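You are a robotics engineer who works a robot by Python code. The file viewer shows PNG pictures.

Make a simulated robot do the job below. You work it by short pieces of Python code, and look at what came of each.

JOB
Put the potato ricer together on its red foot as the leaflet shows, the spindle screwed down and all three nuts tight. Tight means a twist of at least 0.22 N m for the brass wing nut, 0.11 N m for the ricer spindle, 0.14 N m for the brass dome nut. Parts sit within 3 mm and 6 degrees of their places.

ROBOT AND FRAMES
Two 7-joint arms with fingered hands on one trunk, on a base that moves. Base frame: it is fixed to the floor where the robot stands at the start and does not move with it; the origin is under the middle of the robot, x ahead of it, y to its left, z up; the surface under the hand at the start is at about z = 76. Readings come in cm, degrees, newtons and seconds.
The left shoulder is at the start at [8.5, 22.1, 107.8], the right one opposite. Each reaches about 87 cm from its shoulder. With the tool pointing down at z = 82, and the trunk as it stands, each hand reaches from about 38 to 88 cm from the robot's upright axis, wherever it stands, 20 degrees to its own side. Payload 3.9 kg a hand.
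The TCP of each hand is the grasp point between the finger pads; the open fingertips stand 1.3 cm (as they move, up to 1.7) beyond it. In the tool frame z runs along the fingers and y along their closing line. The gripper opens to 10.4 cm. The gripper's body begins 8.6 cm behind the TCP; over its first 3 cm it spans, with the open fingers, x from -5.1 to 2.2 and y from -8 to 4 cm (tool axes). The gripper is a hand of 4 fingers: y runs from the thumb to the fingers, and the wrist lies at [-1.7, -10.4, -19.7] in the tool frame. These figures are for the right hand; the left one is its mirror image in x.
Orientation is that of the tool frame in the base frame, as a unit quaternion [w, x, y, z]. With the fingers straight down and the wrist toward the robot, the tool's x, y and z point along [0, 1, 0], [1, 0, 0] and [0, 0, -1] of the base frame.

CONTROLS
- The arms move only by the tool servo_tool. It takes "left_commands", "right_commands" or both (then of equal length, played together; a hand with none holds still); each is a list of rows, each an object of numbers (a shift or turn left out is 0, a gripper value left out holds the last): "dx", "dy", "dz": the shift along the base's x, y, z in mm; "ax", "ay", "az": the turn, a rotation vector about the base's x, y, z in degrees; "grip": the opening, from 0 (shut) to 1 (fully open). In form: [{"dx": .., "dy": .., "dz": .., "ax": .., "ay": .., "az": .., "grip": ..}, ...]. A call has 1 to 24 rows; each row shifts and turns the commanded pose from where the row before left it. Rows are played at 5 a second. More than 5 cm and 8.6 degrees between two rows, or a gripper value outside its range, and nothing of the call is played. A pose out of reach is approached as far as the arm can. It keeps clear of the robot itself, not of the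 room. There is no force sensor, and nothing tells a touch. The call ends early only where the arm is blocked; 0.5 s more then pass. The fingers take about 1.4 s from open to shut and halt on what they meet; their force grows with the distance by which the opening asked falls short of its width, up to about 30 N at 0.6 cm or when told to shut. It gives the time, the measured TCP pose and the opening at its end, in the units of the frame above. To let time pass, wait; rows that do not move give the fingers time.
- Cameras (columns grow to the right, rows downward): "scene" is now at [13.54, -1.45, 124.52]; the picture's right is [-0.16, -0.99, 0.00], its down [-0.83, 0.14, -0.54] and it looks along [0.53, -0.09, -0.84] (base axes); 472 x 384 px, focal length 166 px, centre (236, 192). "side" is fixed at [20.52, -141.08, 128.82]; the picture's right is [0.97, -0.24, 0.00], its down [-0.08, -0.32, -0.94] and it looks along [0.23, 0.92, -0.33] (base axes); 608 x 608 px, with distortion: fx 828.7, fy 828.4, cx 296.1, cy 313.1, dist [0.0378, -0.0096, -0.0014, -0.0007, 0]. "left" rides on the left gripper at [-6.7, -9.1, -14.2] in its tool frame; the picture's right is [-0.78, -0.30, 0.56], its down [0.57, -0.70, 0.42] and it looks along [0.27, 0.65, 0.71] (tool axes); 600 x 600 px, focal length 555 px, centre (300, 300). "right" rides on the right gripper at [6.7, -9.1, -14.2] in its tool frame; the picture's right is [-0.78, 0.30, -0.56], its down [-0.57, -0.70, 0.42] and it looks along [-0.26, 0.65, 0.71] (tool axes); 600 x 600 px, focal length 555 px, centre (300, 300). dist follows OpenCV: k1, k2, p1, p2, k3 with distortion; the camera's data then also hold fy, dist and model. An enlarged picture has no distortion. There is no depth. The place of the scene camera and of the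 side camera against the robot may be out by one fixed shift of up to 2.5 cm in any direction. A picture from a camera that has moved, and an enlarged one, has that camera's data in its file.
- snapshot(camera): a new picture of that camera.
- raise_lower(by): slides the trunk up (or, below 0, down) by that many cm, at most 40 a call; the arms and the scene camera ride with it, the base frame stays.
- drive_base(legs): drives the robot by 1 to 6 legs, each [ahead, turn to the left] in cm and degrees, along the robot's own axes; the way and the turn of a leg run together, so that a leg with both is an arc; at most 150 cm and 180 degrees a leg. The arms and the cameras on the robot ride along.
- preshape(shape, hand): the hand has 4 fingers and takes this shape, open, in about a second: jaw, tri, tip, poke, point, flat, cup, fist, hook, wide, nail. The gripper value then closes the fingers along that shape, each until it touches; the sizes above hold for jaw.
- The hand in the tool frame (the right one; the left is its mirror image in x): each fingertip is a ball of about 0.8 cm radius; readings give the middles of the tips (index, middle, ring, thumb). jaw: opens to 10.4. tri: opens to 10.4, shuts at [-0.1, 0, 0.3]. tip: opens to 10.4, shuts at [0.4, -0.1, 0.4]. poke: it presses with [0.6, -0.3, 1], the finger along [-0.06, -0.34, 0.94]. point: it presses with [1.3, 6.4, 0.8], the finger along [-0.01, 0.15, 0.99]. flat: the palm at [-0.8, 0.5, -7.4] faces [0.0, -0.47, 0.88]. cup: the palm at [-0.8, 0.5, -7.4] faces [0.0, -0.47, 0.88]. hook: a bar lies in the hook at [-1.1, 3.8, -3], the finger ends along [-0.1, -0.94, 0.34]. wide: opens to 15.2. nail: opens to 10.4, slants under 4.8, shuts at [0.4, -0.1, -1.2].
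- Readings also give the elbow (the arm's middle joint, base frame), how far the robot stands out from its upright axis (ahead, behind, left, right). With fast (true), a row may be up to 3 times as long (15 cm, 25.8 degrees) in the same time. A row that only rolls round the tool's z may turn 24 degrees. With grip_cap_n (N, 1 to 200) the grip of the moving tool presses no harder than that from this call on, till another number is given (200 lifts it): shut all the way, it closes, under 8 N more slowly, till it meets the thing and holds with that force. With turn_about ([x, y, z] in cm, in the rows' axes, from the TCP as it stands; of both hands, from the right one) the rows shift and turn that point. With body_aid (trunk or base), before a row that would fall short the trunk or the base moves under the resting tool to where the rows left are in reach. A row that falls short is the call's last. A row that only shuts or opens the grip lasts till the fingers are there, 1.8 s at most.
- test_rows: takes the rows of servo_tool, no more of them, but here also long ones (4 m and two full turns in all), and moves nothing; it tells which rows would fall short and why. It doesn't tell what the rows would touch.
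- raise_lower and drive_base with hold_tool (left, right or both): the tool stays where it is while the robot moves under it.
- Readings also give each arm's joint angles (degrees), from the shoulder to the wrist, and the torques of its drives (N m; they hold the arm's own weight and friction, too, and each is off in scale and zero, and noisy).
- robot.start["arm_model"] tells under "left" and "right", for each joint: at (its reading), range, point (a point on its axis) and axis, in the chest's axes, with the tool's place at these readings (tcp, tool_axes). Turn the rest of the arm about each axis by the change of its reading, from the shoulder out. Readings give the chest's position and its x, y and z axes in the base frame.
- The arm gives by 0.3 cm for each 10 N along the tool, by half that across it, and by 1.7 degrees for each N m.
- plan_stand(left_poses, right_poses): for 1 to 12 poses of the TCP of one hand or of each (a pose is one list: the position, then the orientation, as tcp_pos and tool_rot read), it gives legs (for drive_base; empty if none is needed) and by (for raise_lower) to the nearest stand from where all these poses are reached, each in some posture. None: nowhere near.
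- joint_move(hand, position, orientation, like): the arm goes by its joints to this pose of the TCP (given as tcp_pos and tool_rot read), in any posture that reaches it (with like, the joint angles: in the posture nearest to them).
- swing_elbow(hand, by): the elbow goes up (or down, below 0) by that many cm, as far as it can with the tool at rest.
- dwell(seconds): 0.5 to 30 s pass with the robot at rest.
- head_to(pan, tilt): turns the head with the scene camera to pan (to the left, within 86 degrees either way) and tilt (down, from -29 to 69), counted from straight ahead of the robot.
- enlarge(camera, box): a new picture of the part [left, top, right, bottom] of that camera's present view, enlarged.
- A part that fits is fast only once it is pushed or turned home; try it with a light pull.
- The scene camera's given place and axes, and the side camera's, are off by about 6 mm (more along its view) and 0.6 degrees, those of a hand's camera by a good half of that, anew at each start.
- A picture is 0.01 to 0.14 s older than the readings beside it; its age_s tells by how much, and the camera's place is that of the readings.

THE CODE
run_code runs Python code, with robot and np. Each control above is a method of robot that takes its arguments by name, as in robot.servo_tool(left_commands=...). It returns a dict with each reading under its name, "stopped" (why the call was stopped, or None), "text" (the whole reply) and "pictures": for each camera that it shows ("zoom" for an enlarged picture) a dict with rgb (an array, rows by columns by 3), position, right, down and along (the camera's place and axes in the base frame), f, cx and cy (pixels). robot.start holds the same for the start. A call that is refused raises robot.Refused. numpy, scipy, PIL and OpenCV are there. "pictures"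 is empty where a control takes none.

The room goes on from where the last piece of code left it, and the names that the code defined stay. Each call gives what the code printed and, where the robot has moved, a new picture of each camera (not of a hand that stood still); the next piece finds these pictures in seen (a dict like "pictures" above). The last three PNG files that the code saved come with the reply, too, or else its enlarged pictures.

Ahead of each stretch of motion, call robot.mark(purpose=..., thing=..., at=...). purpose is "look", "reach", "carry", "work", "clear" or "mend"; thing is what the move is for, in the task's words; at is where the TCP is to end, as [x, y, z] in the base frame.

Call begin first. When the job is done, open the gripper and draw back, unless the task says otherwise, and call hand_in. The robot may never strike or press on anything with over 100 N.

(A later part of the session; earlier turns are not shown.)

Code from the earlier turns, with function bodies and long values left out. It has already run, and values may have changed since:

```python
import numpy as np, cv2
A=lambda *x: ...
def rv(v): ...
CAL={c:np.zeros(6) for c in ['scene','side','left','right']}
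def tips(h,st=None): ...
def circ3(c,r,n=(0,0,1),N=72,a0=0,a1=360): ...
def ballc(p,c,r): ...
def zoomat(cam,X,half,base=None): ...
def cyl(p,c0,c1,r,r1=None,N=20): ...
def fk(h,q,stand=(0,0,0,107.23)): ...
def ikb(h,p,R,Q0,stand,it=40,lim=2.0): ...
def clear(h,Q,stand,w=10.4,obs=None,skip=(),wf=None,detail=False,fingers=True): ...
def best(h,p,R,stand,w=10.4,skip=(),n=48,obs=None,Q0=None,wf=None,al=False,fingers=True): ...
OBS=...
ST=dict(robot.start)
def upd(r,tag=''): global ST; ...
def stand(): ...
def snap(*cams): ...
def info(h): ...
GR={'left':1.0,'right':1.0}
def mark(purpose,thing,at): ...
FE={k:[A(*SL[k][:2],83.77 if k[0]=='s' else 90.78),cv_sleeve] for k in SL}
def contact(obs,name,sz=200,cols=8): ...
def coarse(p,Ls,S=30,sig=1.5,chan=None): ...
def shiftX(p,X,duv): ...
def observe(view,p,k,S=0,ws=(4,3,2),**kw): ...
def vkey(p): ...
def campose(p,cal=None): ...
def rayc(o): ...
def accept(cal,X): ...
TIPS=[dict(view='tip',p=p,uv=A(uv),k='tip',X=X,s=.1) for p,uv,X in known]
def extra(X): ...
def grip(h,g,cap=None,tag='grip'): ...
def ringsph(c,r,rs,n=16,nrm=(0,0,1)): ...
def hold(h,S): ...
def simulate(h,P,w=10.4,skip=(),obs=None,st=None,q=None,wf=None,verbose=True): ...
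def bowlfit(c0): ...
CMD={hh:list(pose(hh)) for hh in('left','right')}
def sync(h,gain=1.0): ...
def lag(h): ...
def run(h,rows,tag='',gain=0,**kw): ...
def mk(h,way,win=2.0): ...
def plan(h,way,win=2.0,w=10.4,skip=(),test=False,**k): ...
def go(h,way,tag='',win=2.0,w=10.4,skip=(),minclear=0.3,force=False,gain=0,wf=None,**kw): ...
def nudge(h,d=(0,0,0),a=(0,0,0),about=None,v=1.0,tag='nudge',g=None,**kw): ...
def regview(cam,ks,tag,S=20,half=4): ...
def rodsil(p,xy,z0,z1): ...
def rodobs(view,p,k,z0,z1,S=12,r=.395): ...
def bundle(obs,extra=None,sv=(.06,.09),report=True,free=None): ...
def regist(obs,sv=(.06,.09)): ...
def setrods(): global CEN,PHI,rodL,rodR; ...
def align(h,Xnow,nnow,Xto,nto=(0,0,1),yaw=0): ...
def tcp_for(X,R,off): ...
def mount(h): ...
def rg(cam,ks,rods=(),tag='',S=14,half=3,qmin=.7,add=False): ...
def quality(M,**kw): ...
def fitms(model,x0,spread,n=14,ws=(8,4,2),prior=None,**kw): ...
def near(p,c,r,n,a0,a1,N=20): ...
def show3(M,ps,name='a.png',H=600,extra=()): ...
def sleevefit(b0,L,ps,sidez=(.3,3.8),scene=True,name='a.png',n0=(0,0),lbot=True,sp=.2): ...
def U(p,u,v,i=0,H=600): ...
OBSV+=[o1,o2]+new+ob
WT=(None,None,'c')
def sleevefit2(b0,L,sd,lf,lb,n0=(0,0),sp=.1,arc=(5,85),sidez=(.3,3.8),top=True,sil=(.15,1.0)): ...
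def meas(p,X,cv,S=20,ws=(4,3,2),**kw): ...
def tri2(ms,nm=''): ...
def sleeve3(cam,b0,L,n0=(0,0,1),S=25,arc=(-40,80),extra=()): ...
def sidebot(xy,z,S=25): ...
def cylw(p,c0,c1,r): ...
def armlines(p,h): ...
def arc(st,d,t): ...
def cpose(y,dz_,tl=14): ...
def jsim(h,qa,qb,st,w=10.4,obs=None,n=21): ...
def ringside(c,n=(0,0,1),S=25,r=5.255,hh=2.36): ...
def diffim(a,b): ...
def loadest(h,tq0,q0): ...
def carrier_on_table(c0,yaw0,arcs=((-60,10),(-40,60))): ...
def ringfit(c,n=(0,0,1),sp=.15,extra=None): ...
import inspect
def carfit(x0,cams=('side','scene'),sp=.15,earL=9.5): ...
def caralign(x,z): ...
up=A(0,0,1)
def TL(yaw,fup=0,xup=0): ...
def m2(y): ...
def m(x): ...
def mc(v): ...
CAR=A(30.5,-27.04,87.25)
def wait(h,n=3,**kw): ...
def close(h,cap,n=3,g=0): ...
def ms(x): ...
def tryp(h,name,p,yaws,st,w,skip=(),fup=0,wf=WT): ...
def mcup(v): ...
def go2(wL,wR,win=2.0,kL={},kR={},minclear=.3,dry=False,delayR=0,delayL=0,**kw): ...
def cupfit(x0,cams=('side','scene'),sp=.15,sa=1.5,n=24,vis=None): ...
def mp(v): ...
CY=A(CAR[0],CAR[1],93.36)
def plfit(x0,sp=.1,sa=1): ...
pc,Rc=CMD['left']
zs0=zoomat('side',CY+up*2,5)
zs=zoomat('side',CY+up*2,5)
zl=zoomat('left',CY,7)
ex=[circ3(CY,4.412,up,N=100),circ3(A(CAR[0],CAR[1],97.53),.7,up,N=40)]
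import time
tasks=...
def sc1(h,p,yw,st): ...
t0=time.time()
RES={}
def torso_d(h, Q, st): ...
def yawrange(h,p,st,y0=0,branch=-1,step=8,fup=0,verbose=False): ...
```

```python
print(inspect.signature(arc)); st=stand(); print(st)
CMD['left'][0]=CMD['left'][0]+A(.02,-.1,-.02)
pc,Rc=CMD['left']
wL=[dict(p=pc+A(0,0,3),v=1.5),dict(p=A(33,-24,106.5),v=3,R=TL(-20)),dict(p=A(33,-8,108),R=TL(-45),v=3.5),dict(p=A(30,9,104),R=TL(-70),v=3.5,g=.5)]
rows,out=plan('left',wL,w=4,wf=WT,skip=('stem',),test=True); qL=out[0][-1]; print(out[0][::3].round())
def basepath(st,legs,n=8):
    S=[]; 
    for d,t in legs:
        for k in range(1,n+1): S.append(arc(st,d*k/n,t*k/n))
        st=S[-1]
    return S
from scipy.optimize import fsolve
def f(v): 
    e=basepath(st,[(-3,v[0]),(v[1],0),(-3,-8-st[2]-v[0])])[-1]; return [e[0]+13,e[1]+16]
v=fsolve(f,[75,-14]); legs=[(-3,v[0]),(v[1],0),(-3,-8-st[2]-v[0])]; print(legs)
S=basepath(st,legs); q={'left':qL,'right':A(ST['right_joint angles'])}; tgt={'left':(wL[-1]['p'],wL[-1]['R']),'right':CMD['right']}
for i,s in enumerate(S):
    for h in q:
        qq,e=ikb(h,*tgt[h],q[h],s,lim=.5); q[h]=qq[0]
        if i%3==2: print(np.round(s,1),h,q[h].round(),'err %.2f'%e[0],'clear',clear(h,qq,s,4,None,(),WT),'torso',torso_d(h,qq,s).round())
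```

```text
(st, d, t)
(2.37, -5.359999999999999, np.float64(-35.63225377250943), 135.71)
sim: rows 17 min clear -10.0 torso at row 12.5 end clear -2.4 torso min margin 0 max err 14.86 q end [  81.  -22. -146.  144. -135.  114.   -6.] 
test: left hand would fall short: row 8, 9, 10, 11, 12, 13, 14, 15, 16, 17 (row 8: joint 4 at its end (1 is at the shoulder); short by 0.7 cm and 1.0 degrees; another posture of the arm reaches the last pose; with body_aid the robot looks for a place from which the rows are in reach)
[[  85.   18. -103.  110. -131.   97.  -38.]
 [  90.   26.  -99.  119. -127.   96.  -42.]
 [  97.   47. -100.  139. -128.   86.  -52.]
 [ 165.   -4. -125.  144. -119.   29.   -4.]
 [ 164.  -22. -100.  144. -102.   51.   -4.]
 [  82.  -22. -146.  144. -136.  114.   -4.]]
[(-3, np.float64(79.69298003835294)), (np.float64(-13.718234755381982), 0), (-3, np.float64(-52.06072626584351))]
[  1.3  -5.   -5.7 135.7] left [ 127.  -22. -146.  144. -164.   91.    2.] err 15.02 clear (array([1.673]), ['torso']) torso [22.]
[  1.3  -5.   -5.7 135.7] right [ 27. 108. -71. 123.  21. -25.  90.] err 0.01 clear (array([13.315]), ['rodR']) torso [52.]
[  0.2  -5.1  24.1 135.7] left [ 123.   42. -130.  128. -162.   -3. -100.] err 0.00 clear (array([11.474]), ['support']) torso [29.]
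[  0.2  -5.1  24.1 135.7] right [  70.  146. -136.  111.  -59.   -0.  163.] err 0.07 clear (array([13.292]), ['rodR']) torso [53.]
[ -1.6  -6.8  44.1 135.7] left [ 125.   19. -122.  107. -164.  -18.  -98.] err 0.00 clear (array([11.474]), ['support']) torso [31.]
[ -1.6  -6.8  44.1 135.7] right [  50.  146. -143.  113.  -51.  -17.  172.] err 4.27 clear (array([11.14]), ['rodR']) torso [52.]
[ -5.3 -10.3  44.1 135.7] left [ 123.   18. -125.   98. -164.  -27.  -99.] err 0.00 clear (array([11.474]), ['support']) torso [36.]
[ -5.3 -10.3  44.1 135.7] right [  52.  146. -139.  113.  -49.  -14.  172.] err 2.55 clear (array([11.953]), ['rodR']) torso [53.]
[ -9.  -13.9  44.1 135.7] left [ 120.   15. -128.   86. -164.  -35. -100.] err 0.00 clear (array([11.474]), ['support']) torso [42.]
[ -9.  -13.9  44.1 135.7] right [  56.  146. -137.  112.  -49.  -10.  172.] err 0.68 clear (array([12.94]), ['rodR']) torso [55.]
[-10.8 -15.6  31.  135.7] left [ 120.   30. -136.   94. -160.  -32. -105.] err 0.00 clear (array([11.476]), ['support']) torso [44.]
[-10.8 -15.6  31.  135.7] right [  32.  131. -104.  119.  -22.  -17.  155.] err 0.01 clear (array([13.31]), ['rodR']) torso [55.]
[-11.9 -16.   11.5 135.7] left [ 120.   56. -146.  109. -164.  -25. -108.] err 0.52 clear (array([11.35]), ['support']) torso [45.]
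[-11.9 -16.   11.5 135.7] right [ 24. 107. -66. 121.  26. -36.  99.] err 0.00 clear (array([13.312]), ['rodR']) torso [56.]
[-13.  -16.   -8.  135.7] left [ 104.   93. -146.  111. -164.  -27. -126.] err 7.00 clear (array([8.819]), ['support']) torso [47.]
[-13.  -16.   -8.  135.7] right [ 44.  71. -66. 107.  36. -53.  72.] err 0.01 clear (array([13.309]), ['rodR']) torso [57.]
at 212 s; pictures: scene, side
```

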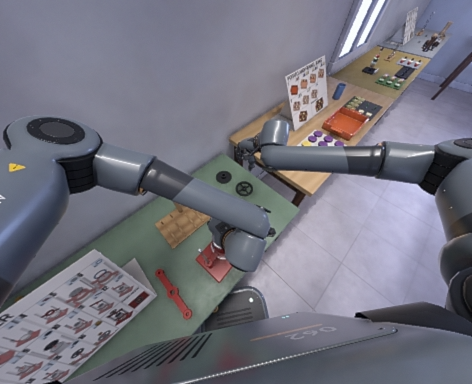

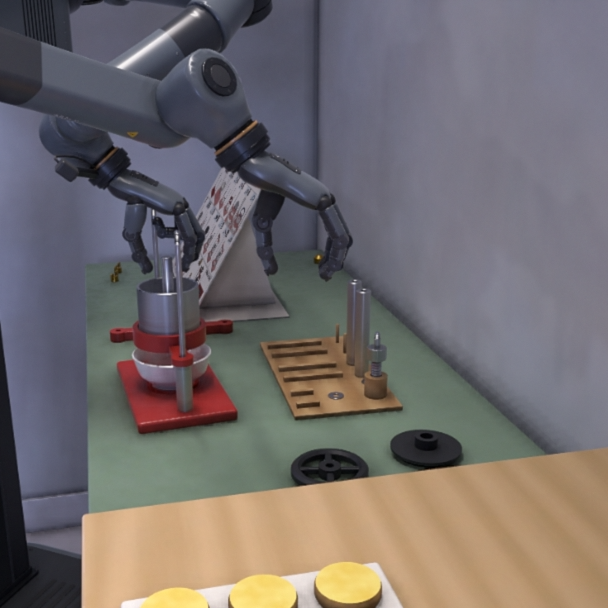

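```python
pcR,RcR=CMD['right']
wL=[dict(p=pc+A(0,0,3),v=1.5),dict(p=A(37,-26,103),v=3,R=TL(-20)),dict(p=A(46,-20,107),R=TL(-50),v=3.5),dict(p=A(55,-9,108.5),R=TL(-85),v=3.5,g=.5)]
wR=[dict(p=A(41,-54,108.5),R=TL(-30),v=1)]
P,rows=mk('left',wL); qL=simulate('left',P,4,('stem',),wf=WT)[0]; print(qL[::2].round()); qL=qL[-1]
P,rows=mk('right',wR); qR=simulate('right',P,4.6)[0][-1]
def f(v): 
    e=basepath(st,[(-3,v[0]),(v[1],0),(-3,-8-st[2]-v[0])])[-1]; return [e[0]+12.5,e[1]+17]
v=fsolve(f,[75,-14]); legs=[(-3,float(v[0])),(float(v[1]),0),(-3,float(-8-st[2]-v[0]))]; print(legs)
S=basepath(st,legs)
ob_={k:o for k,o in OBS.items()}
for i,s in enumerate(S):
    print(np.round(s[:3],1),[(h,fk(h,q_,s)[0].round().tolist(),fk(h,q_,s)[2][3].round().tolist(),[np.round(v_[0],1) if j==0 else v_[0] for j,v_ in enumerate(clear(h,q_[None],s,5,None,(),WT))]) for h,q_ in(('left',qL),('right',qR))]) if i%2 else None
print(OBS['table2'],OBS['wallL'])
```

```text
sim: rows 15 min clear 2.1 cyl at row 0.5 end clear 11.3 leaflet min margin 0 max err 5.75 q end [ 120.   98. -146.  124. -105.   18. -172.] 
[[  85.   18. -103.  110. -131.   97.  -38.]
 [  88.   22. -101.  114. -129.   97.  -40.]
 [  92.   36. -101.  121. -129.   87.  -50.]
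 [  97.   54. -106.  129. -133.   71.  -66.]
 [ 103.   73. -115.  132. -134.   50.  -89.]
 [ 113.   88. -131.  128. -120.   26. -128.]
 [ 120.   97. -146.  123.  -98.   17. -172.]
 [ 120.   98. -146.  124. -105.   18. -172.]]
sim: rows 10 min clear 13.4 rodR at row 0.5 end clear 16.8 rodR min margin 27 max err 0.00 q end [ 56.  69. -71. 117.  42. -59.  69.] 
[(-3, 83.35172773596595), (-14.018602957414119, 0), (-3, -55.71947396345652)]
[  1.7  -5.  -14.8] [('left', [52.0, 8.0, 107.0], [29.0, 38.0, 148.0], [np.float64(3.1), 'leaflet']), ('right', [55.0, -37.0, 108.0], [15.0, -55.0, 133.0], [np.float64(16.7), 'wall'])]
[ 1. -5.  6.] [('left', [43.0, 25.0, 107.0], [11.0, 45.0, 148.0], [np.float64(6.1), 'leaflet']), ('right', [62.0, -16.0, 108.0], [31.0, -47.0, 133.0], [np.float64(9.6), 'wall'])]
[ 0.2 -5.2 26.9] [('left', [29.0, 38.0, 107.0], [-8.0, 45.0, 148.0], [np.float64(11.3), 'wallL']), ('right', [61.0, 7.0, 108.0], [44.0, -34.0, 133.0], [np.float64(7.9), 'leaflet'])]
[-0.4 -5.6 47.7] [('left', [11.0, 45.0, 107.0], [-26.0, 38.0, 148.0], [np.float64(10.4), 'wallL']), ('right', [52.0, 27.0, 108.0], [51.0, -17.0, 133.0], [np.float64(4.8), 'leaflet'])]
[-2.7 -8.2 47.7] [('left', [9.0, 42.0, 107.0], [-28.0, 35.0, 148.0], [np.float64(13.0), 'wallL']), ('right', [50.0, 24.0, 108.0], [48.0, -20.0, 133.0], [np.float64(4.6), 'leaflet'])]
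[ -5.1 -10.8  47.7] [('left', [6.0, 39.0, 107.0], [-30.0, 33.0, 148.0], [np.float64(15.6), 'wallL']), ('right', [48.0, 22.0, 108.0], [46.0, -22.0, 133.0], [np.float64(4.7), 'leaflet'])]
[ -7.4 -13.4  47.7] [('left', [4.0, 37.0, 107.0], [-33.0, 30.0, 148.0], [np.float64(18.2), 'wallL']), ('right', [45.0, 19.0, 108.0], [43.0, -25.0, 133.0], [np.float64(5.6), 'leaflet'])]
[ -9.8 -16.   47.7] [('left', [2.0, 34.0, 107.0], [-35.0, 28.0, 148.0], [np.float64(18.8), 'torso']), ('right', [43.0, 17.0, 108.0], [41.0, -27.0, 133.0], [np.float64(7.2), 'leaflet'])]
[-10.4 -16.5  33.8] [('left', [13.0, 30.0, 107.0], [-24.0, 32.0, 148.0], [np.float64(18.8), 'torso']), ('right', [49.0, 3.0, 108.0], [36.0, -40.0, 133.0], [np.float64(4.6), 'leaflet'])]
[-11.  -16.8  19.9] [('left', [23.0, 22.0, 107.0], [-13.0, 34.0, 148.0], [np.float64(17.2), 'support']), ('right', [51.0, -13.0, 108.0], [29.0, -51.0, 133.0], [np.float64(13.9), 'leaflet'])]
[-11.8 -17.    5.9] [('left', [30.0, 13.0, 107.0], [-1.0, 32.0, 148.0], [np.float64(12.1), 'support']), ('right', [49.0, -28.0, 108.0], [19.0, -59.0, 133.0], [np.float64(16.3), 'rodR'])]
[-12.5 -17.   -8. ] [('left', [35.0, 2.0, 107.0], [9.0, 29.0, 148.0], [np.float64(12.8), 'leaflet']), ('right', [44.0, -42.0, 108.0], [7.0, -65.0, 133.0], [np.float64(10.8), 'rodR'])]
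('b', (45, -110, 82), (32, 40, 3)) ('b', (0, np.float64(72.22147662317909), 100), (200, 10, 100))
at 212 s; pictures: none, as the robot has not moved
```

```python
wL=[dict(p=pc+A(0,0,3),v=1.5),dict(p=A(37,-26,103),v=3,R=TL(-15)),dict(p=A(46,-20,107),R=TL(-30),v=3.5),dict(p=A(54,-11,108.5),R=TL(-42),v=3.5,g=.5)]
wR=[dict(p=A(42,-53,108.5),R=TL(-30),v=.8)]
mark('clear','plunger',[54,-11,108.5])
go2(wL,wR,kL=dict(w=4,wf=WT,skip=('stem',)),kR=dict(w=4.6))
info('left'); info('right')
qL=A(ST['left_joint angles']); qR=A(ST['right_joint angles']); st=stand()
S=basepath(st,legs)
for h,q_ in(('left',qL),('right',qR)):
    cs=[clear(h,q_[None],s,5,None,(),WT) for s in S]; i=np.argmin([c_[0][0] for c_ in cs]); print(h,cs[i],S[i],fk(h,q_,S[-1])[0])
snap('scene','side')
```

```text
left sim: rows 14 min clear 2.1 cyl at row 0.5 end clear 12.7 leaflet min margin 11 max err 0.01 q end [ 105.  102. -123.  129. -122.   37. -122.] 
right sim: rows 11 min clear 13.4 rodR at row 0.5 end clear 16.3 rodR min margin 28 max err 0.00 q end [ 57.  67. -71. 116.  41. -60.  69.] 
14 every row is in reach
   left lag [-0.12  0.06  0.08] [-0.22 -0.35  0.31] w 5.08
   right lag [-0.04 -0.02 -0.04] [-0.31  0.08 -0.25] w 4.65
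left t=214.8 tcp [ 53.88 -10.94 108.58] yaw -41.7 z [ 0.006 -0.004 -1.   ] w 5.08 tri 
   q [103.1, 102.2, -120.9, 129.6, -122.6, 37.1, -121.7] el [42.18, 26.03, 146.59] chest z 135.71 
   tips [[-0.96, 3.36, 0.4], [1.07, 3.38, 0.41], [2.97, -0.68, -5.45], [-0.01, -3.39, 0.36]] tq [8.03, -0.28, 5.72, -0.95, 0.43, -0.51, 0.1]
right t=214.8 tcp [ 41.96 -53.02 108.46] yaw -30.3 z [-0.001 -0.005 -1.   ] w 4.65 jaw 
   q [56.6, 66.5, -70.2, 116.2, 41.0, -60.9, 69.1] el [-1.46, -57.1, 132.29] chest z 135.71 
   tips [[1.02, 3.06, 0.35], [-1.14, 3.11, 0.4], [-3.22, 3.1, 0.02], [0.08, -3.25, 0.38]] tq [14.96, 5.54, 10.18, 1.18, -1.28, 0.25, 0.06]
left (array([4.623]), ['leaflet']) (np.float64(1.3309005899472068), np.float64(-4.984996478687141), np.float64(-4.370698909412688), 135.71) [ 35.83    2.052 108.527]
right (array([4.556]), ['leaflet']) (np.float64(-1.530894621024216), np.float64(-6.950524007683892), np.float64(47.72413092556603), 135.71) [ 44.764 -40.81  108.475]
at 215 s; pictures: scene, right, left, side
```

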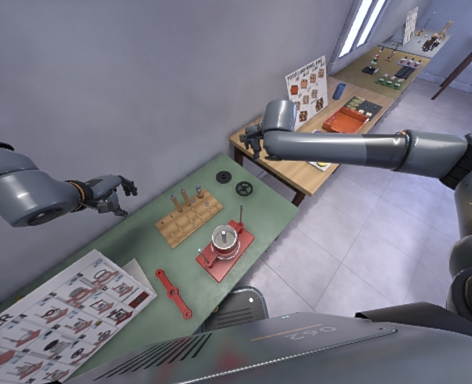

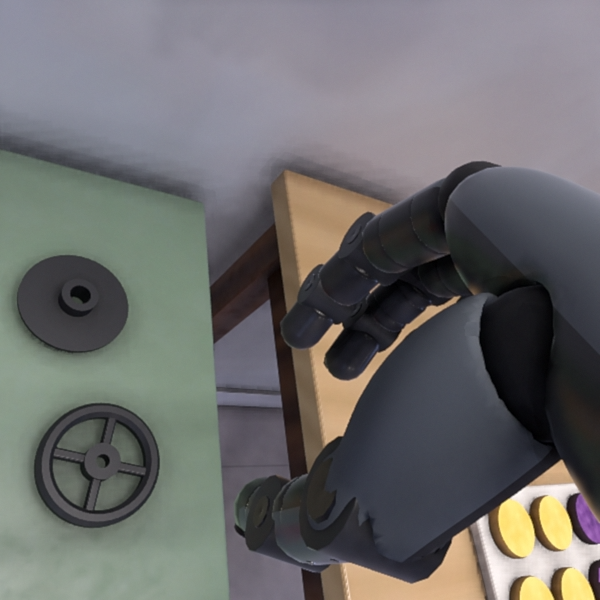

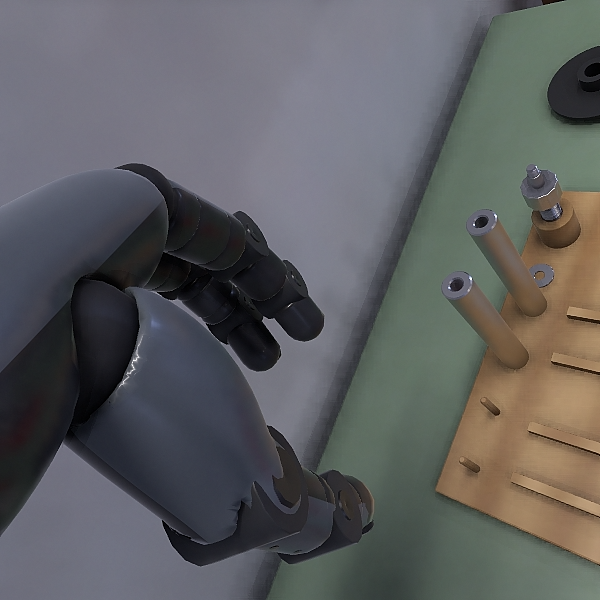

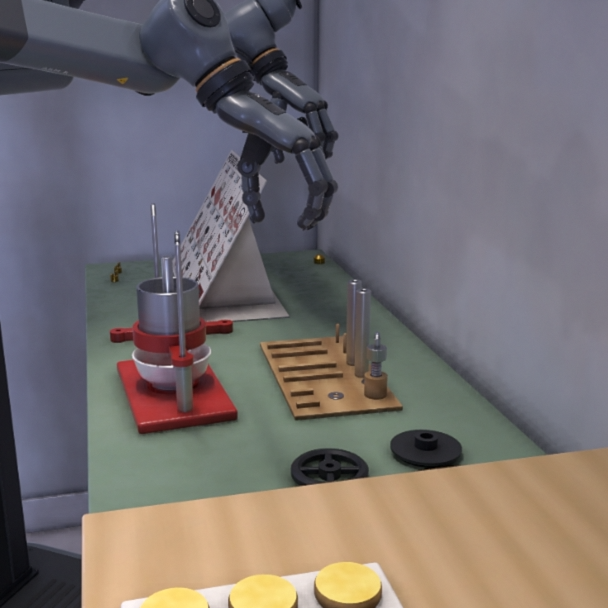

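```python
snap('right'); ob=rg('right',['wheel','lid'],tag='r3',add=True)
mark('reach','black lid',[60.5,-53.5,78.3])
r=upd(robot.drive_base(legs=[[round(a,1),round(b,1)] for a,b in legs])); print(r['stopped'], stand())
sync('left'); sync('right'); info('left'); info('right')
snap('scene','side','left','right')
```

```text
right wheel [-0.03  0.03 -0.02] q0.9; lid [-0.03  0.02 -0.02] q1.0;
  view right [ 0.011 -0.012  0.006  0.029  0.016 -0.009] worst 0.2 sigma
None (-12.6, -17.17, np.float64(-8.563631200074916), 135.73)
left t=222.3 tcp [ 35.92   1.27 108.5 ] yaw -14.5 z [ 0.004  0.001 -1.   ] w 5.08 tri 
   q [102.9, 102.3, -120.6, 129.7, -122.5, 37.3, -121.8] el [8.79, 29.25, 145.98] chest z 135.73 
   tips [[-0.96, 3.36, 0.4], [1.07, 3.38, 0.41], [2.97, -0.68, -5.45], [-0.01, -3.39, 0.36]] tq [8.29, 0.55, 5.83, -0.59, 0.31, -0.48, 0.17]
right t=222.3 tcp [ 44.57 -41.57 108.38] yaw -3.0 z [ 0.  0. -1.] w 4.65 jaw 
   q [56.4, 66.5, -69.9, 116.2, 41.3, -60.7, 69.0] el [7.24, -65.34, 132.2] chest z 135.73 
   tips [[1.02, 3.06, 0.35], [-1.14, 3.11, 0.4], [-3.22, 3.1, 0.02], [0.08, -3.25, 0.38]] tq [15.15, 5.48, 9.81, 0.87, -1.26, 0.2, 0.03]
at 222 s; pictures: scene, right, left, side, 909_zoom.png, 910_zoom.png
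```

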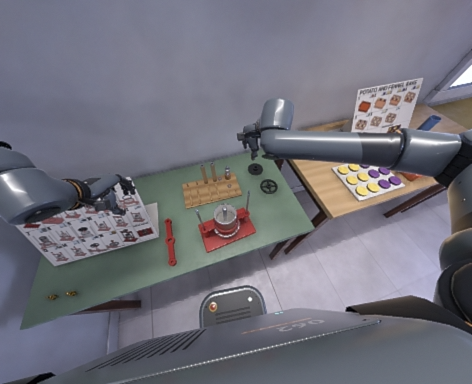

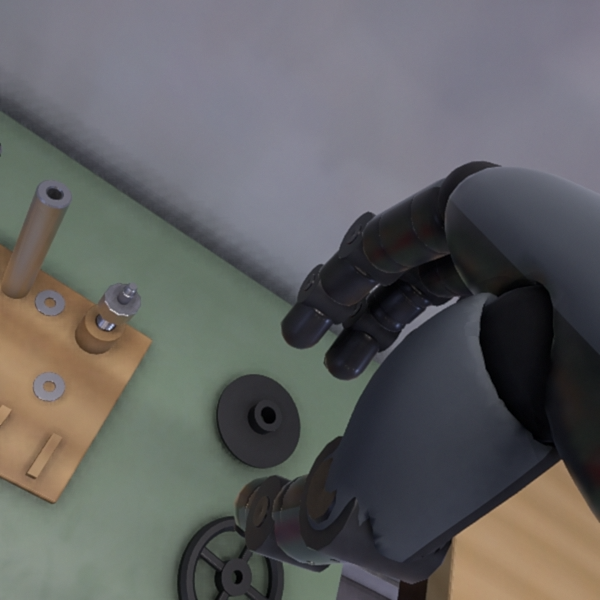

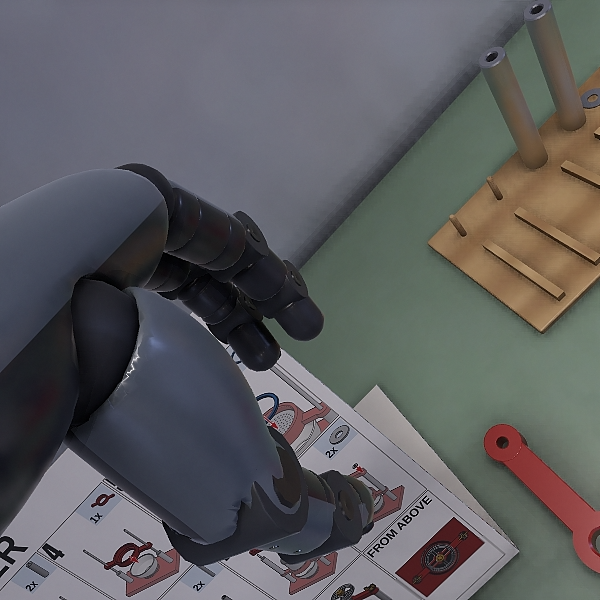

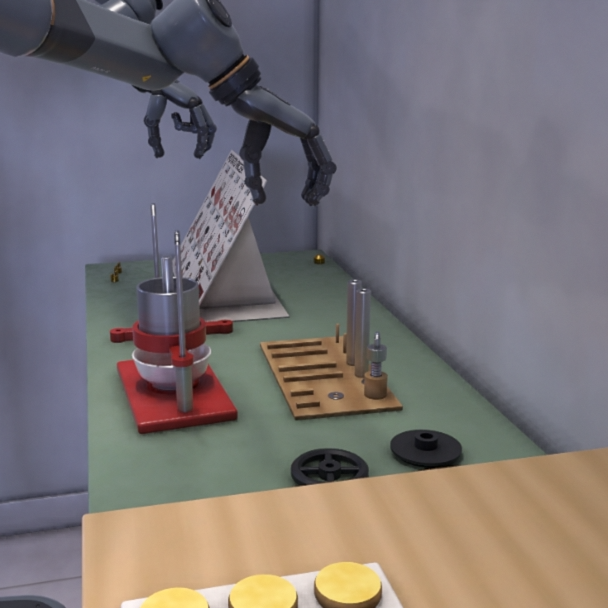

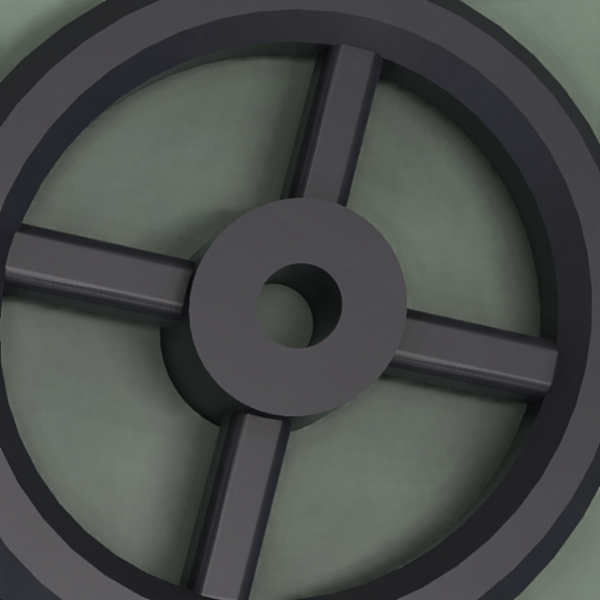

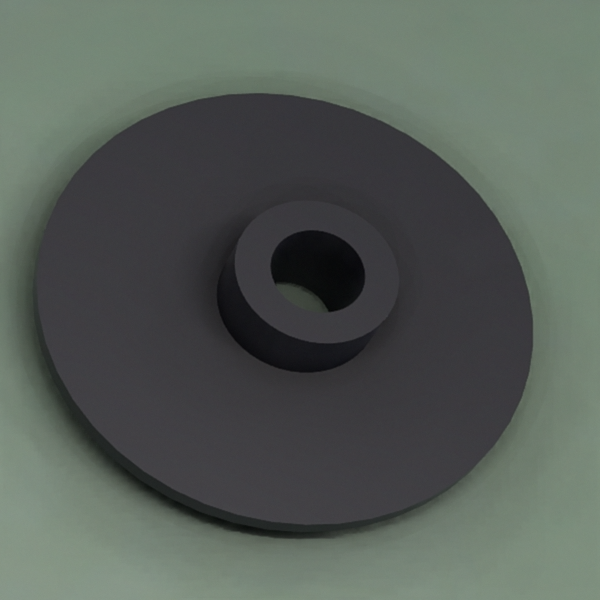

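```python
ob=rg('right',['lid','w1','w2','l2'],tag='r4',add=True)
ob=rg('left',['l1','l2','b2'],tag='l4',add=True)
ob=rg('scene',['wheel','lid','w1','w2','l1','l2','b0','b2'],rods=[('rodL',92,101),('rodR',92,101)],tag='s4',add=True)
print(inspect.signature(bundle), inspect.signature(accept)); print(len(OBSV),len(TIPS)); print(CAL)
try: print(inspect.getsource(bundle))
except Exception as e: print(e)
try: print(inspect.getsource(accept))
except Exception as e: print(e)
print(TIPS[:2])
```

```text
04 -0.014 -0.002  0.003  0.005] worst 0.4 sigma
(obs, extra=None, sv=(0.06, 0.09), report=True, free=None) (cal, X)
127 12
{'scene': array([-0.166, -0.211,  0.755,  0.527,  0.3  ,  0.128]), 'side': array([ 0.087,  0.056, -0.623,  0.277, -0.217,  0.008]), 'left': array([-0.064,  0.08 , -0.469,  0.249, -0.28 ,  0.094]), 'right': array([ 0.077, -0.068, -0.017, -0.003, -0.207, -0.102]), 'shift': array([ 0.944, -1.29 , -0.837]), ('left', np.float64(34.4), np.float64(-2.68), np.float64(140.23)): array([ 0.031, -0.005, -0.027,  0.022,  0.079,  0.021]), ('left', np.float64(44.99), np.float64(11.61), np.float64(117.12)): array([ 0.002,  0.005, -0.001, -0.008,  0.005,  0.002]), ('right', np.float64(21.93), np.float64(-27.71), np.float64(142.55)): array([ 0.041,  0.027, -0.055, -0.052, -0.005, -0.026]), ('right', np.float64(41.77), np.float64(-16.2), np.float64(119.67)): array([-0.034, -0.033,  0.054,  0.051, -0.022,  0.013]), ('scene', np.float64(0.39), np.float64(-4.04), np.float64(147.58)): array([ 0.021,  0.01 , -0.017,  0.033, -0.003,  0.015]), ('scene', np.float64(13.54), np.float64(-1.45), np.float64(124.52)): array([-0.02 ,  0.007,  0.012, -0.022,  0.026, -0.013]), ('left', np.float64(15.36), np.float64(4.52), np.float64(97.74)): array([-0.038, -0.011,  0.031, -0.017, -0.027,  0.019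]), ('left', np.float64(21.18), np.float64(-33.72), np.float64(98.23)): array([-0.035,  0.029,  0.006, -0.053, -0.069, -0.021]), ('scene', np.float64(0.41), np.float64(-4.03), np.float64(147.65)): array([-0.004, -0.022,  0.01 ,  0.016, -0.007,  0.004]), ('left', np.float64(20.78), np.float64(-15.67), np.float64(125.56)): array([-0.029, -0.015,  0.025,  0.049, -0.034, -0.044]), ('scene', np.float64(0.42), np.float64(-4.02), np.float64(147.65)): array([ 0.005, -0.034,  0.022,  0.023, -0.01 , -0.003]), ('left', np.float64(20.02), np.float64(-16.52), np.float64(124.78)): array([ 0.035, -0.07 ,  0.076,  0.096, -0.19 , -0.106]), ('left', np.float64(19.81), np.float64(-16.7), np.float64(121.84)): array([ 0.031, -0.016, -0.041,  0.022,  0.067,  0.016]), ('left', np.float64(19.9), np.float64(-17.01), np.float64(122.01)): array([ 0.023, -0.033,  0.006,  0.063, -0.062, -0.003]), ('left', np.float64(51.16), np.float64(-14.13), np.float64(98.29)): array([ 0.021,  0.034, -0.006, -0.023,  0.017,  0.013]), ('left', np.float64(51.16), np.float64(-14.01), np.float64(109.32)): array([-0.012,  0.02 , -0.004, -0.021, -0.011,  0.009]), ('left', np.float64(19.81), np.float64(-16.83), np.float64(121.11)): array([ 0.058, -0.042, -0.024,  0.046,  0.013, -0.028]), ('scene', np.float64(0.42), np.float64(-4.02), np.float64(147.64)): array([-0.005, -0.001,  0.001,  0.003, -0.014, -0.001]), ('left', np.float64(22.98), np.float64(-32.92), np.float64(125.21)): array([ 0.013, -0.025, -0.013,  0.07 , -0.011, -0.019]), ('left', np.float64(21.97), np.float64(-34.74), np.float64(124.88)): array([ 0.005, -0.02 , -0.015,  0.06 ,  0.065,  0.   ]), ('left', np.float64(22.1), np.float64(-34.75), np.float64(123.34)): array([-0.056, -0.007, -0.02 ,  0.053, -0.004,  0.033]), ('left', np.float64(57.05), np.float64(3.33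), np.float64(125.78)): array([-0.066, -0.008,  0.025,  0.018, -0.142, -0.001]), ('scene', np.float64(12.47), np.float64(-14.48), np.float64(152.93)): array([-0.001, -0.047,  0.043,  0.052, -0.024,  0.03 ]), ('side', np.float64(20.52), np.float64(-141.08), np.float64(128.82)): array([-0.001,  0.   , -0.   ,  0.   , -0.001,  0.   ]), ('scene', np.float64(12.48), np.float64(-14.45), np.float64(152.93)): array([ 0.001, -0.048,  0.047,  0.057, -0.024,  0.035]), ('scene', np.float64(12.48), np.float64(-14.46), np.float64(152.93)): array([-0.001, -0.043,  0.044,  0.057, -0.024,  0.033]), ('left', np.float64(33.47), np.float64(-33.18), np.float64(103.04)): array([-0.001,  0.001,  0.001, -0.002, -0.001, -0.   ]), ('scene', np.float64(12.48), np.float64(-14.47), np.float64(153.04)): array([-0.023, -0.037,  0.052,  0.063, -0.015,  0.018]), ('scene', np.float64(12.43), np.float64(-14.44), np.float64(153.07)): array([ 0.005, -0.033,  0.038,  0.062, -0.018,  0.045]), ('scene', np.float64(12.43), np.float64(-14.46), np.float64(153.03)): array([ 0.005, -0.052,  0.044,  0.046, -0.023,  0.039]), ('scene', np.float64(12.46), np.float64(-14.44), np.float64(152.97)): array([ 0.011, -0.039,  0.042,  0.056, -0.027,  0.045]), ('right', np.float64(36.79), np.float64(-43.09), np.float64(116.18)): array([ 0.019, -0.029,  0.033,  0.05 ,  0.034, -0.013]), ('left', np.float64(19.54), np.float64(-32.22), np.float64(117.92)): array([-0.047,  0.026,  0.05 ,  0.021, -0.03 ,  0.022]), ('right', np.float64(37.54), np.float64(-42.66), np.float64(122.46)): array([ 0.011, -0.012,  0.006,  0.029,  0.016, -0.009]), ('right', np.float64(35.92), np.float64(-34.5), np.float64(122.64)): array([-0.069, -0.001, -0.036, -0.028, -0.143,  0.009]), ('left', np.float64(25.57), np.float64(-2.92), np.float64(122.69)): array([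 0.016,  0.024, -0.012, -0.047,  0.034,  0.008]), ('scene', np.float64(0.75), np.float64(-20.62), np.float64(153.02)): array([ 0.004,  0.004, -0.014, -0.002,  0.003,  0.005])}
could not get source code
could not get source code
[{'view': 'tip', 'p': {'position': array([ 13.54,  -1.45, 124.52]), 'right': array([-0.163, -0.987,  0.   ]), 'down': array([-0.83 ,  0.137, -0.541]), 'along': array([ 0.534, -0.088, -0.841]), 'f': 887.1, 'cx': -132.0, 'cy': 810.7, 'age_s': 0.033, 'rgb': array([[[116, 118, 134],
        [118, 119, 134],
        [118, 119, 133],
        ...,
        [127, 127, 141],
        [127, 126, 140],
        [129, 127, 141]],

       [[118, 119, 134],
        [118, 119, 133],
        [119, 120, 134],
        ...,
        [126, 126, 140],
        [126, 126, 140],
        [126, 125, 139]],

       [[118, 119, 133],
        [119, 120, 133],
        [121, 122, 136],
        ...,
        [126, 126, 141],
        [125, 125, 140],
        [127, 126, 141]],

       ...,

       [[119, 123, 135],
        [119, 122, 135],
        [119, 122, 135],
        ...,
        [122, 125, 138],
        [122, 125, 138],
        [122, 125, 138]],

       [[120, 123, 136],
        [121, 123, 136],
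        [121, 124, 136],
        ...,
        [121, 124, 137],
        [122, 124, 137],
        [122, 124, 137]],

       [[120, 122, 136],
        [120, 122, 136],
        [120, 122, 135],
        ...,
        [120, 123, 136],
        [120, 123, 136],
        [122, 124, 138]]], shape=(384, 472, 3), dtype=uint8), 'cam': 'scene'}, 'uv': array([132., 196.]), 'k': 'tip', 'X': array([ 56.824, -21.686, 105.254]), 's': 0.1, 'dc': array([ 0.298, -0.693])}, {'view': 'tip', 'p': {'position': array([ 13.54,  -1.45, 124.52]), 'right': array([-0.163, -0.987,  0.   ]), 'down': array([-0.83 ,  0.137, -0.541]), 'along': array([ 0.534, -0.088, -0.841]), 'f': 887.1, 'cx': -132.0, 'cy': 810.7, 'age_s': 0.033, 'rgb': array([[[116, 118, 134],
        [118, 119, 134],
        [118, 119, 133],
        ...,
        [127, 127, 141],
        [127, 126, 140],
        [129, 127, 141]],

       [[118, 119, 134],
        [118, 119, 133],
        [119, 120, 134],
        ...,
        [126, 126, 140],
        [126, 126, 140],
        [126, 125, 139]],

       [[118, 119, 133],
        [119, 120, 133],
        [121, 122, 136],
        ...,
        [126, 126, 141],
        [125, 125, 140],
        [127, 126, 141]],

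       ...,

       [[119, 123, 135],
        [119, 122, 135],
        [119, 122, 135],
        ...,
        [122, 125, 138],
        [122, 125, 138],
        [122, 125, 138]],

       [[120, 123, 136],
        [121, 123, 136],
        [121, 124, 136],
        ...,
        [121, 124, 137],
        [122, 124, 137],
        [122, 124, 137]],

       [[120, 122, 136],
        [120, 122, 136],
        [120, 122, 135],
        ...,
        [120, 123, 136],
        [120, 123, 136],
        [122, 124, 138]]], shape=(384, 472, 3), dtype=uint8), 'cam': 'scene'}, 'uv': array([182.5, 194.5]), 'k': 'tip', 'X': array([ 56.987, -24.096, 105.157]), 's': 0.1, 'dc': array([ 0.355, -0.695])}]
at 222 s; pictures: 931_zoom.png, 932_zoom.png, 933_zoom.png
```

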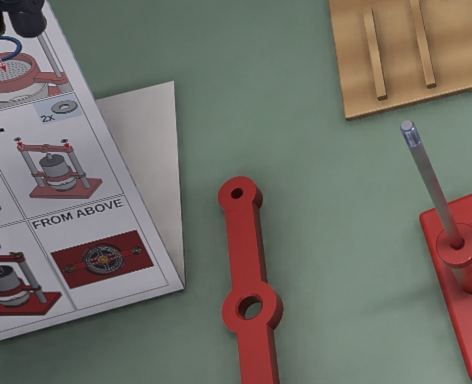

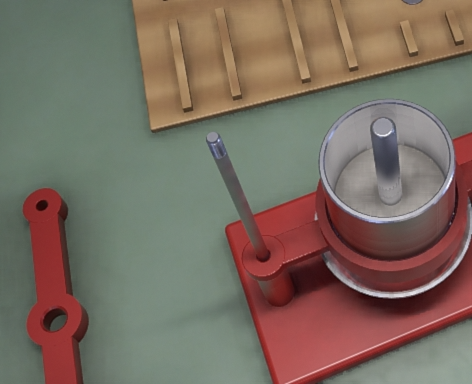

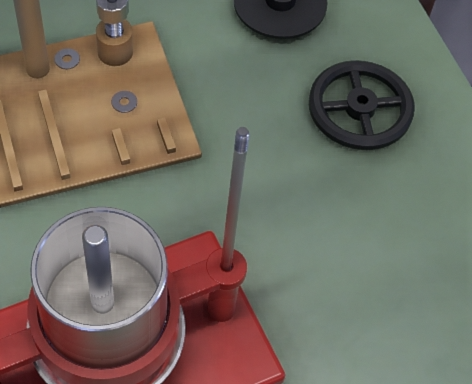

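```python
LID=FE['lid'][0]; print(LID)
upd(robot.preshape(shape='tri',hand='right')); GR['right']=1.0
RR=TL(-10,2,0); dz=17
wR=[dict(p=A(LID[0],LID[1],81.3+dz),R=RR,v=2.2,g=.45)]
wL=[dict(p=A(32,13,108.5),R=TL(-45),v=1.5)]
st=stand(); s2=(*st[:3],st[3]-dz)
P,rows=mk('right',wR); q=simulate('right',P,4.6,wf=WT)[0][-1]
qq,e=ikb('right',A(LID[0],LID[1],78.5),RR,q,s2,lim=.5); print(qq.round(),e,clear('right',qq,s2,4.6,None,('lid',),WT))
P,rows=mk('left',wL); q=simulate('left',P,5,wf=WT)[0][-1]; print(clear('left',q[None],s2,5,None,(),WT))
go2(wL,wR,kL=dict(w=5,wf=WT),kR=dict(w=10,wf=WT),dry=True)
```

```text
[ 60.523 -53.456  77.183]
sim: rows 13 min clear 11.0 rodR at row 0.5 end clear 11.5 wall min margin 29 max err 0.01 q end [ 61.  40. -75.  55.  53. -38.  47.] 
[[ 60.  36. -76.  49.  53. -34.  46.]] [0.004] (array([1.342]), ['table'])
sim: rows 11 min clear 12.1 support at row 8.5 end clear 12.6 support min margin 0 max err 4.18 q end [ -19.  146.  -19.  120. -147.  -23. -105.] 
(array([1.944]), ['support'])
left sim: rows 11 min clear 12.1 support at row 8.5 end clear 12.6 support min margin 0 max err 4.18 q end [ -19.  146.  -19.  120. -147.  -23. -105.] 
right sim: rows 13 min clear 8.9 rodR at row 0.5 end clear 9.7 wall min margin 29 max err 0.01 q end [ 61.  40. -75.  55.  53. -38.  47.] 
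13 left hand would fall short: row 6, 7, 8, 9, 10, 11 (row 6: joint 7 at its end (1 is at the shoulder); short by 1.4 cm and 3.0 degrees; another posture of the arm reaches the last pose; with body_aid the robot looks for a place from which the rows are in reach)
at 224 s; pictures: scene, right, side
```

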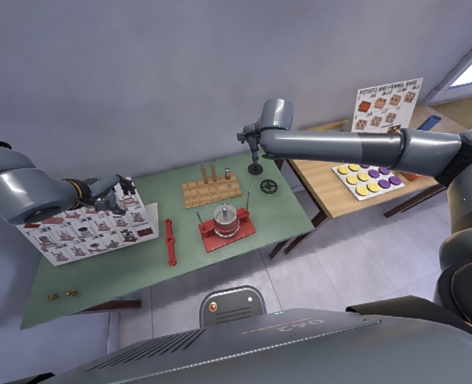

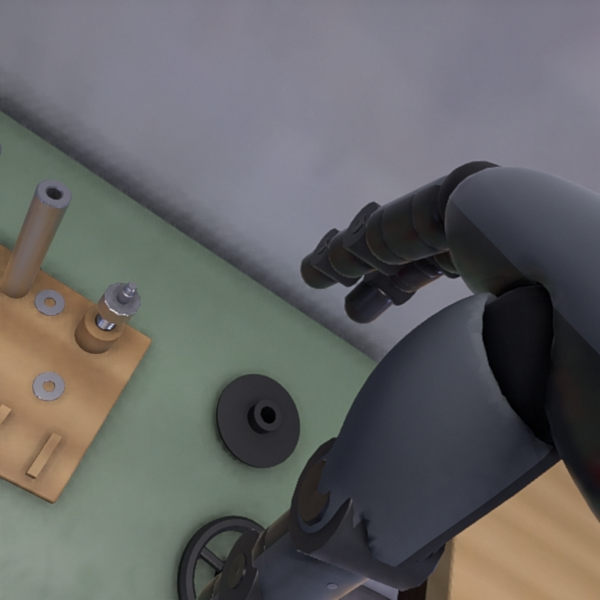

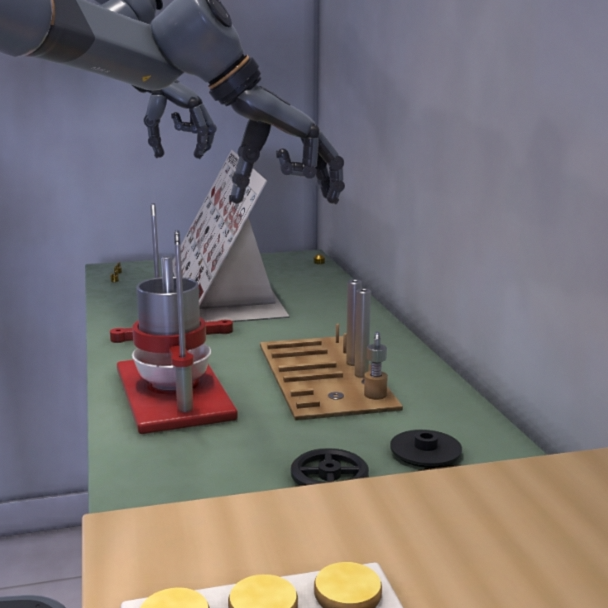

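```python
qL=A(ST['left_joint angles']); cl=clear('left',qL[None],s2,5,None,(),WT); print(cl)
assert cl[0][0]>1.5
go('right',wR,w=10,wf=WT)
r=upd(robot.raise_lower(by=-dz)); print(r['stopped'])
sync('left'); sync('right'); info('right'); info('left')
snap('scene','side','right')
def lidfit(x0,cams=('side','right'),sp=.08,sa=.7,hh=1.42,n=20,ang_r=None):
    c0=A(*x0[:3]); Z={k:zoomat(k,c0,6) for k in cams}
    def m(v):
        nn=rv(A(v[3],v[4],0))@up; cc=A(*v[:3]); top=cc+nn*hh; M=[]
        if 'side' in Z:
            z=Z['side']; M+=[(z,near(z,cc,4.61,nn,100,140,10)),(z,near(z,cc,4.61,nn,220,260,10)),(z,near(z,cc-nn*.5,4.61,nn,-70,70))]+[(z,L) for L in cyl(z,cc-nn*.45,cc-nn*.05,4.61,N=4)]
        if 'right' in Z:
            z=Z['right']; M+=[(z,near(z,cc,4.61,nn,*(ang_r or (100,260)),30)),(z,near(z,cc-nn*.5,4.61,nn,-60,60,30))]
        if 'scene' in Z:
            z=Z['scene']; M+=[(z,near(z,cc-nn*.5,4.61,nn,-70,70,30))]
        return M
    x=fitms(m,x0,[sp,sp,sp*.5,sa,sa],n=n,prior=[1,1,1,10,10]); return x,m(x),list(Z.values())
x,M,ps=lidfit([*LID,0,0])
T=tips('right')
show3(M+[(q,ballc(q,t,.78)) for q in ps for t in T[[0,1,3]]],ps,'a.png',800,extra=[circ3(A(x[0],x[1],78.6),1.5,up),circ3(A(x[0],x[1],78.6),.86,up)])
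```

```text
(array([4.346]), ['leaflet'])
sim: rows 13 min clear 8.9 rodR at row 0.5 end clear 9.7 wall min margin 29 max err 0.01 q end [ 61.  40. -75.  55.  53. -38.  47.] 
  [] lag [-0.15 -0.09 -0.09] [ 0.18  0.03 -0.14] w 4.63
None
right t=232.7 tcp [ 60.36 -53.57  81.35] yaw -10.1 z [ 0.034 -0.003 -0.999] w 4.65 tri 
   q [61.3, 40.5, -75.0, 56.1, 52.5, -37.9, 47.6] el [15.63, -56.0, 110.07] chest z 118.69 
   tips [[1.03, 3.11, 0.34], [-1.09, 3.15, 0.28], [-2.95, -0.76, -5.36], [-0.08, -3.1, 0.3]] tq [19.95, 6.3, 7.37, -0.24, -1.0, 0.59, 0.08]
left t=232.7 tcp [36.08  1.32 91.67] yaw -14.7 z [ 0.004  0.001 -1.   ] w 5.08 tri 
   q [103.7, 102.3, -121.2, 129.7, -122.2, 37.4, -122.0] el [8.87, 29.43, 129.15] chest z 118.69 
   tips [[-0.96, 3.36, 0.4], [1.07, 3.38, 0.41], [2.97, -0.68, -5.45], [-0.01, -3.39, 0.36]] tq [7.94, -0.2, 5.48, -0.85, 0.25, -0.56, 0.19]
  fit [ 60.521 -53.389  77.1     0.418  -0.335] q ['0.46', '0.46', '0.46', '0.46']
at 233 s; pictures: scene, right, left, side, a.png
```

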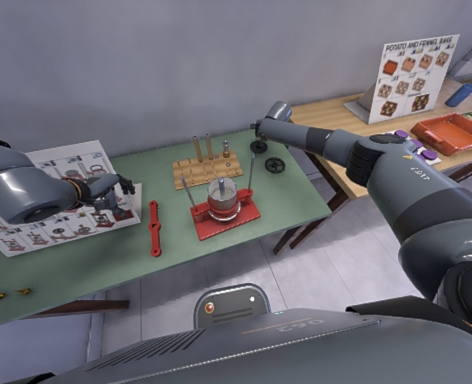

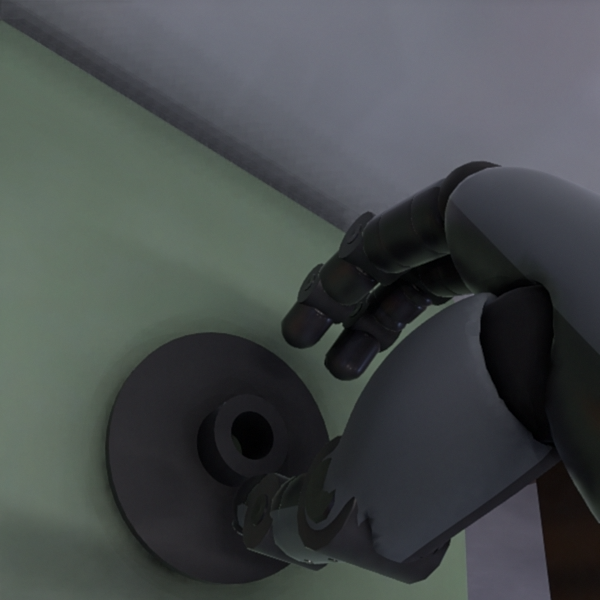

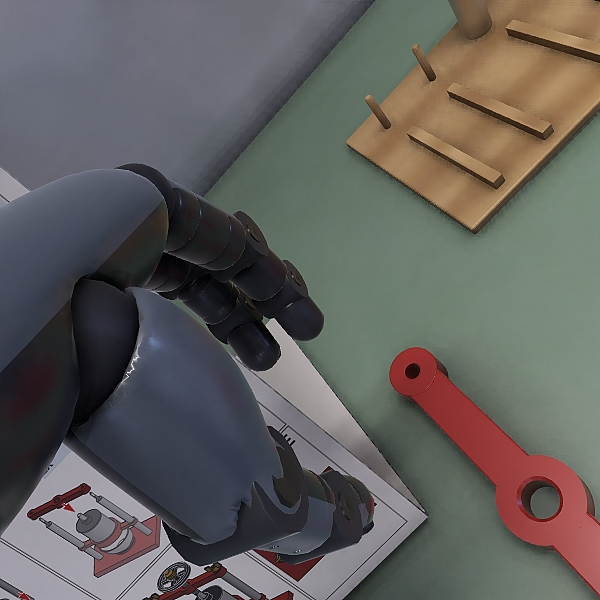

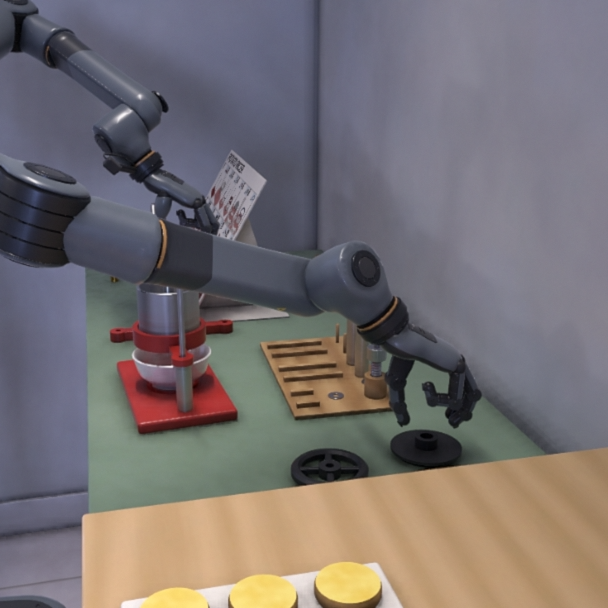

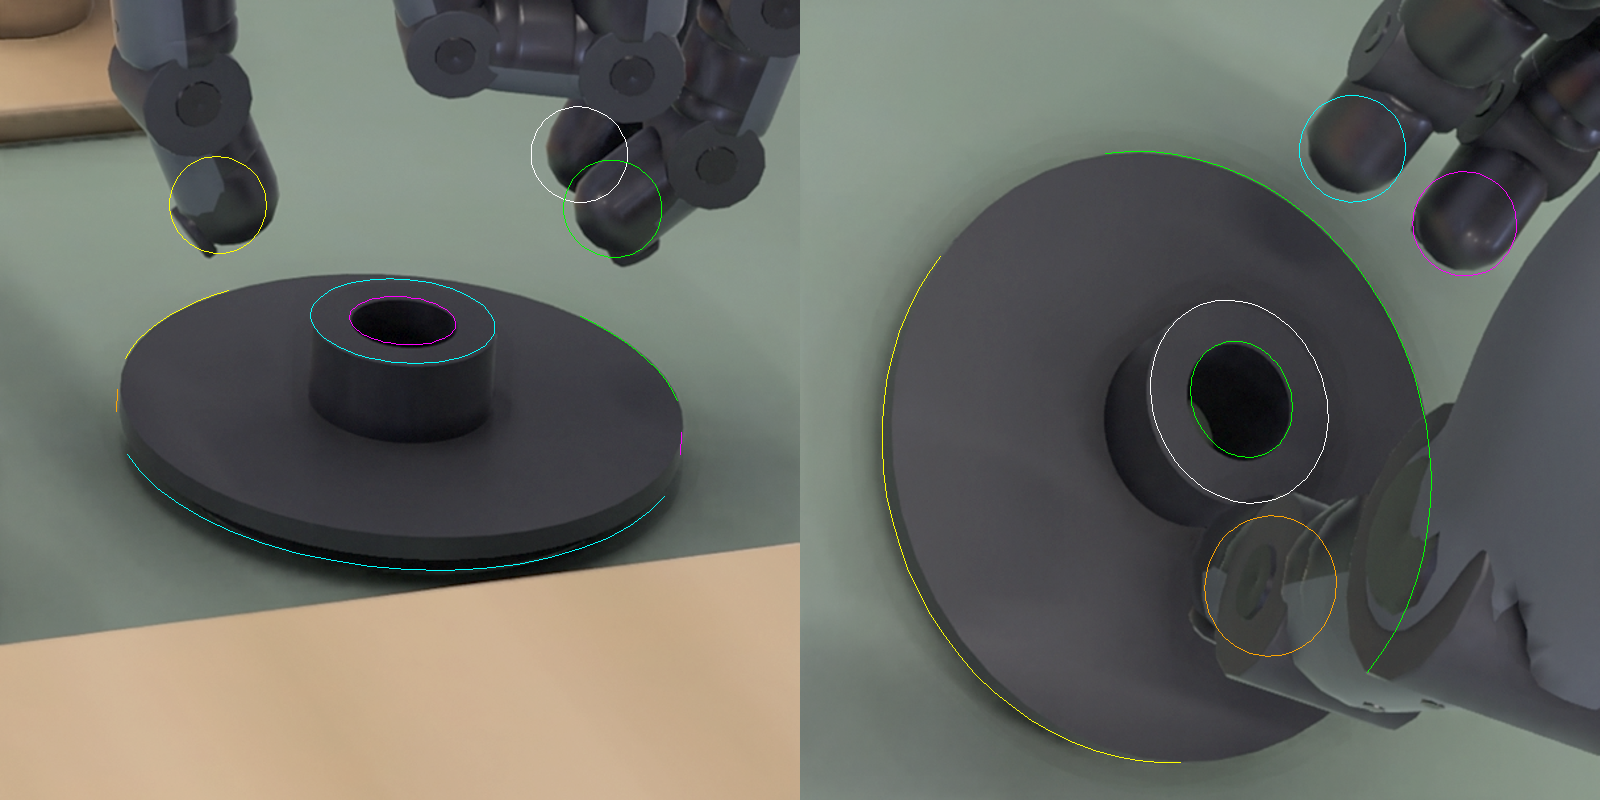

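```python
CMD['right'][0]=CMD['right'][0]+A(.13,.05,.05)
pg=A(60.52,-53.44,78.5)
go('right',[dict(p=pg+A(0,0,.5),v=1.2),dict(p=pg,v=.3)],w=4.6,wf=WT,skip=('lid',),win=0)
close('right',15,n=4)
info('right'); T=tips('right'); print(T)
snap('side','right')
ps=[zoomat('side',LID,6),zoomat('right',LID,6)]
show3([(q,ballc(q,t,.78)) for q in ps for t in T[[0,1,3]]],ps,'a.png',800,extra=[circ3(A(60.52,-53.44,78.6),1.5,up),circ3(A(60.52,-53.44,77.15),4.61,up,N=100)])
```

```text
sim: rows 4 min clear 1.3 table at row 4.0 end clear 1.3 table min margin 47 max err 0.01 q end [ 60.  36. -76.  49.  53. -34.  46.] 
  [] lag [ 0.09  0.09 -0.02] [-0.07  0.09 -0.  ] w 4.65
  [close] lag [ 0.08  0.09 -0.02] [0.09 0.07 0.  ] w 2.24
right t=235.9 tcp [ 60.6  -53.35  78.48] yaw -10.1 z [ 0.033 -0.001 -0.999] w 2.24 tri 
   q [60.0, 36.5, -75.5, 50.1, 52.2, -34.7, 46.4] el [15.93, -54.54, 108.72] chest z 118.68 
   tips [[0.8, 1.9, 0.4], [-1.09, 1.72, 0.31], [-3.05, -0.78, -6.0], [0.04, -2.04, 0.26]] tq [19.19, 5.92, 6.61, 0.14, -0.95, 0.45, 0.07]
[[ 62.623 -52.898  78.145]
 [ 62.11  -54.726  78.221]
 [ 59.101 -56.206  84.439]
 [ 58.608 -52.952  78.155]]
at 236 s; pictures: scene, right, side, a.png
```

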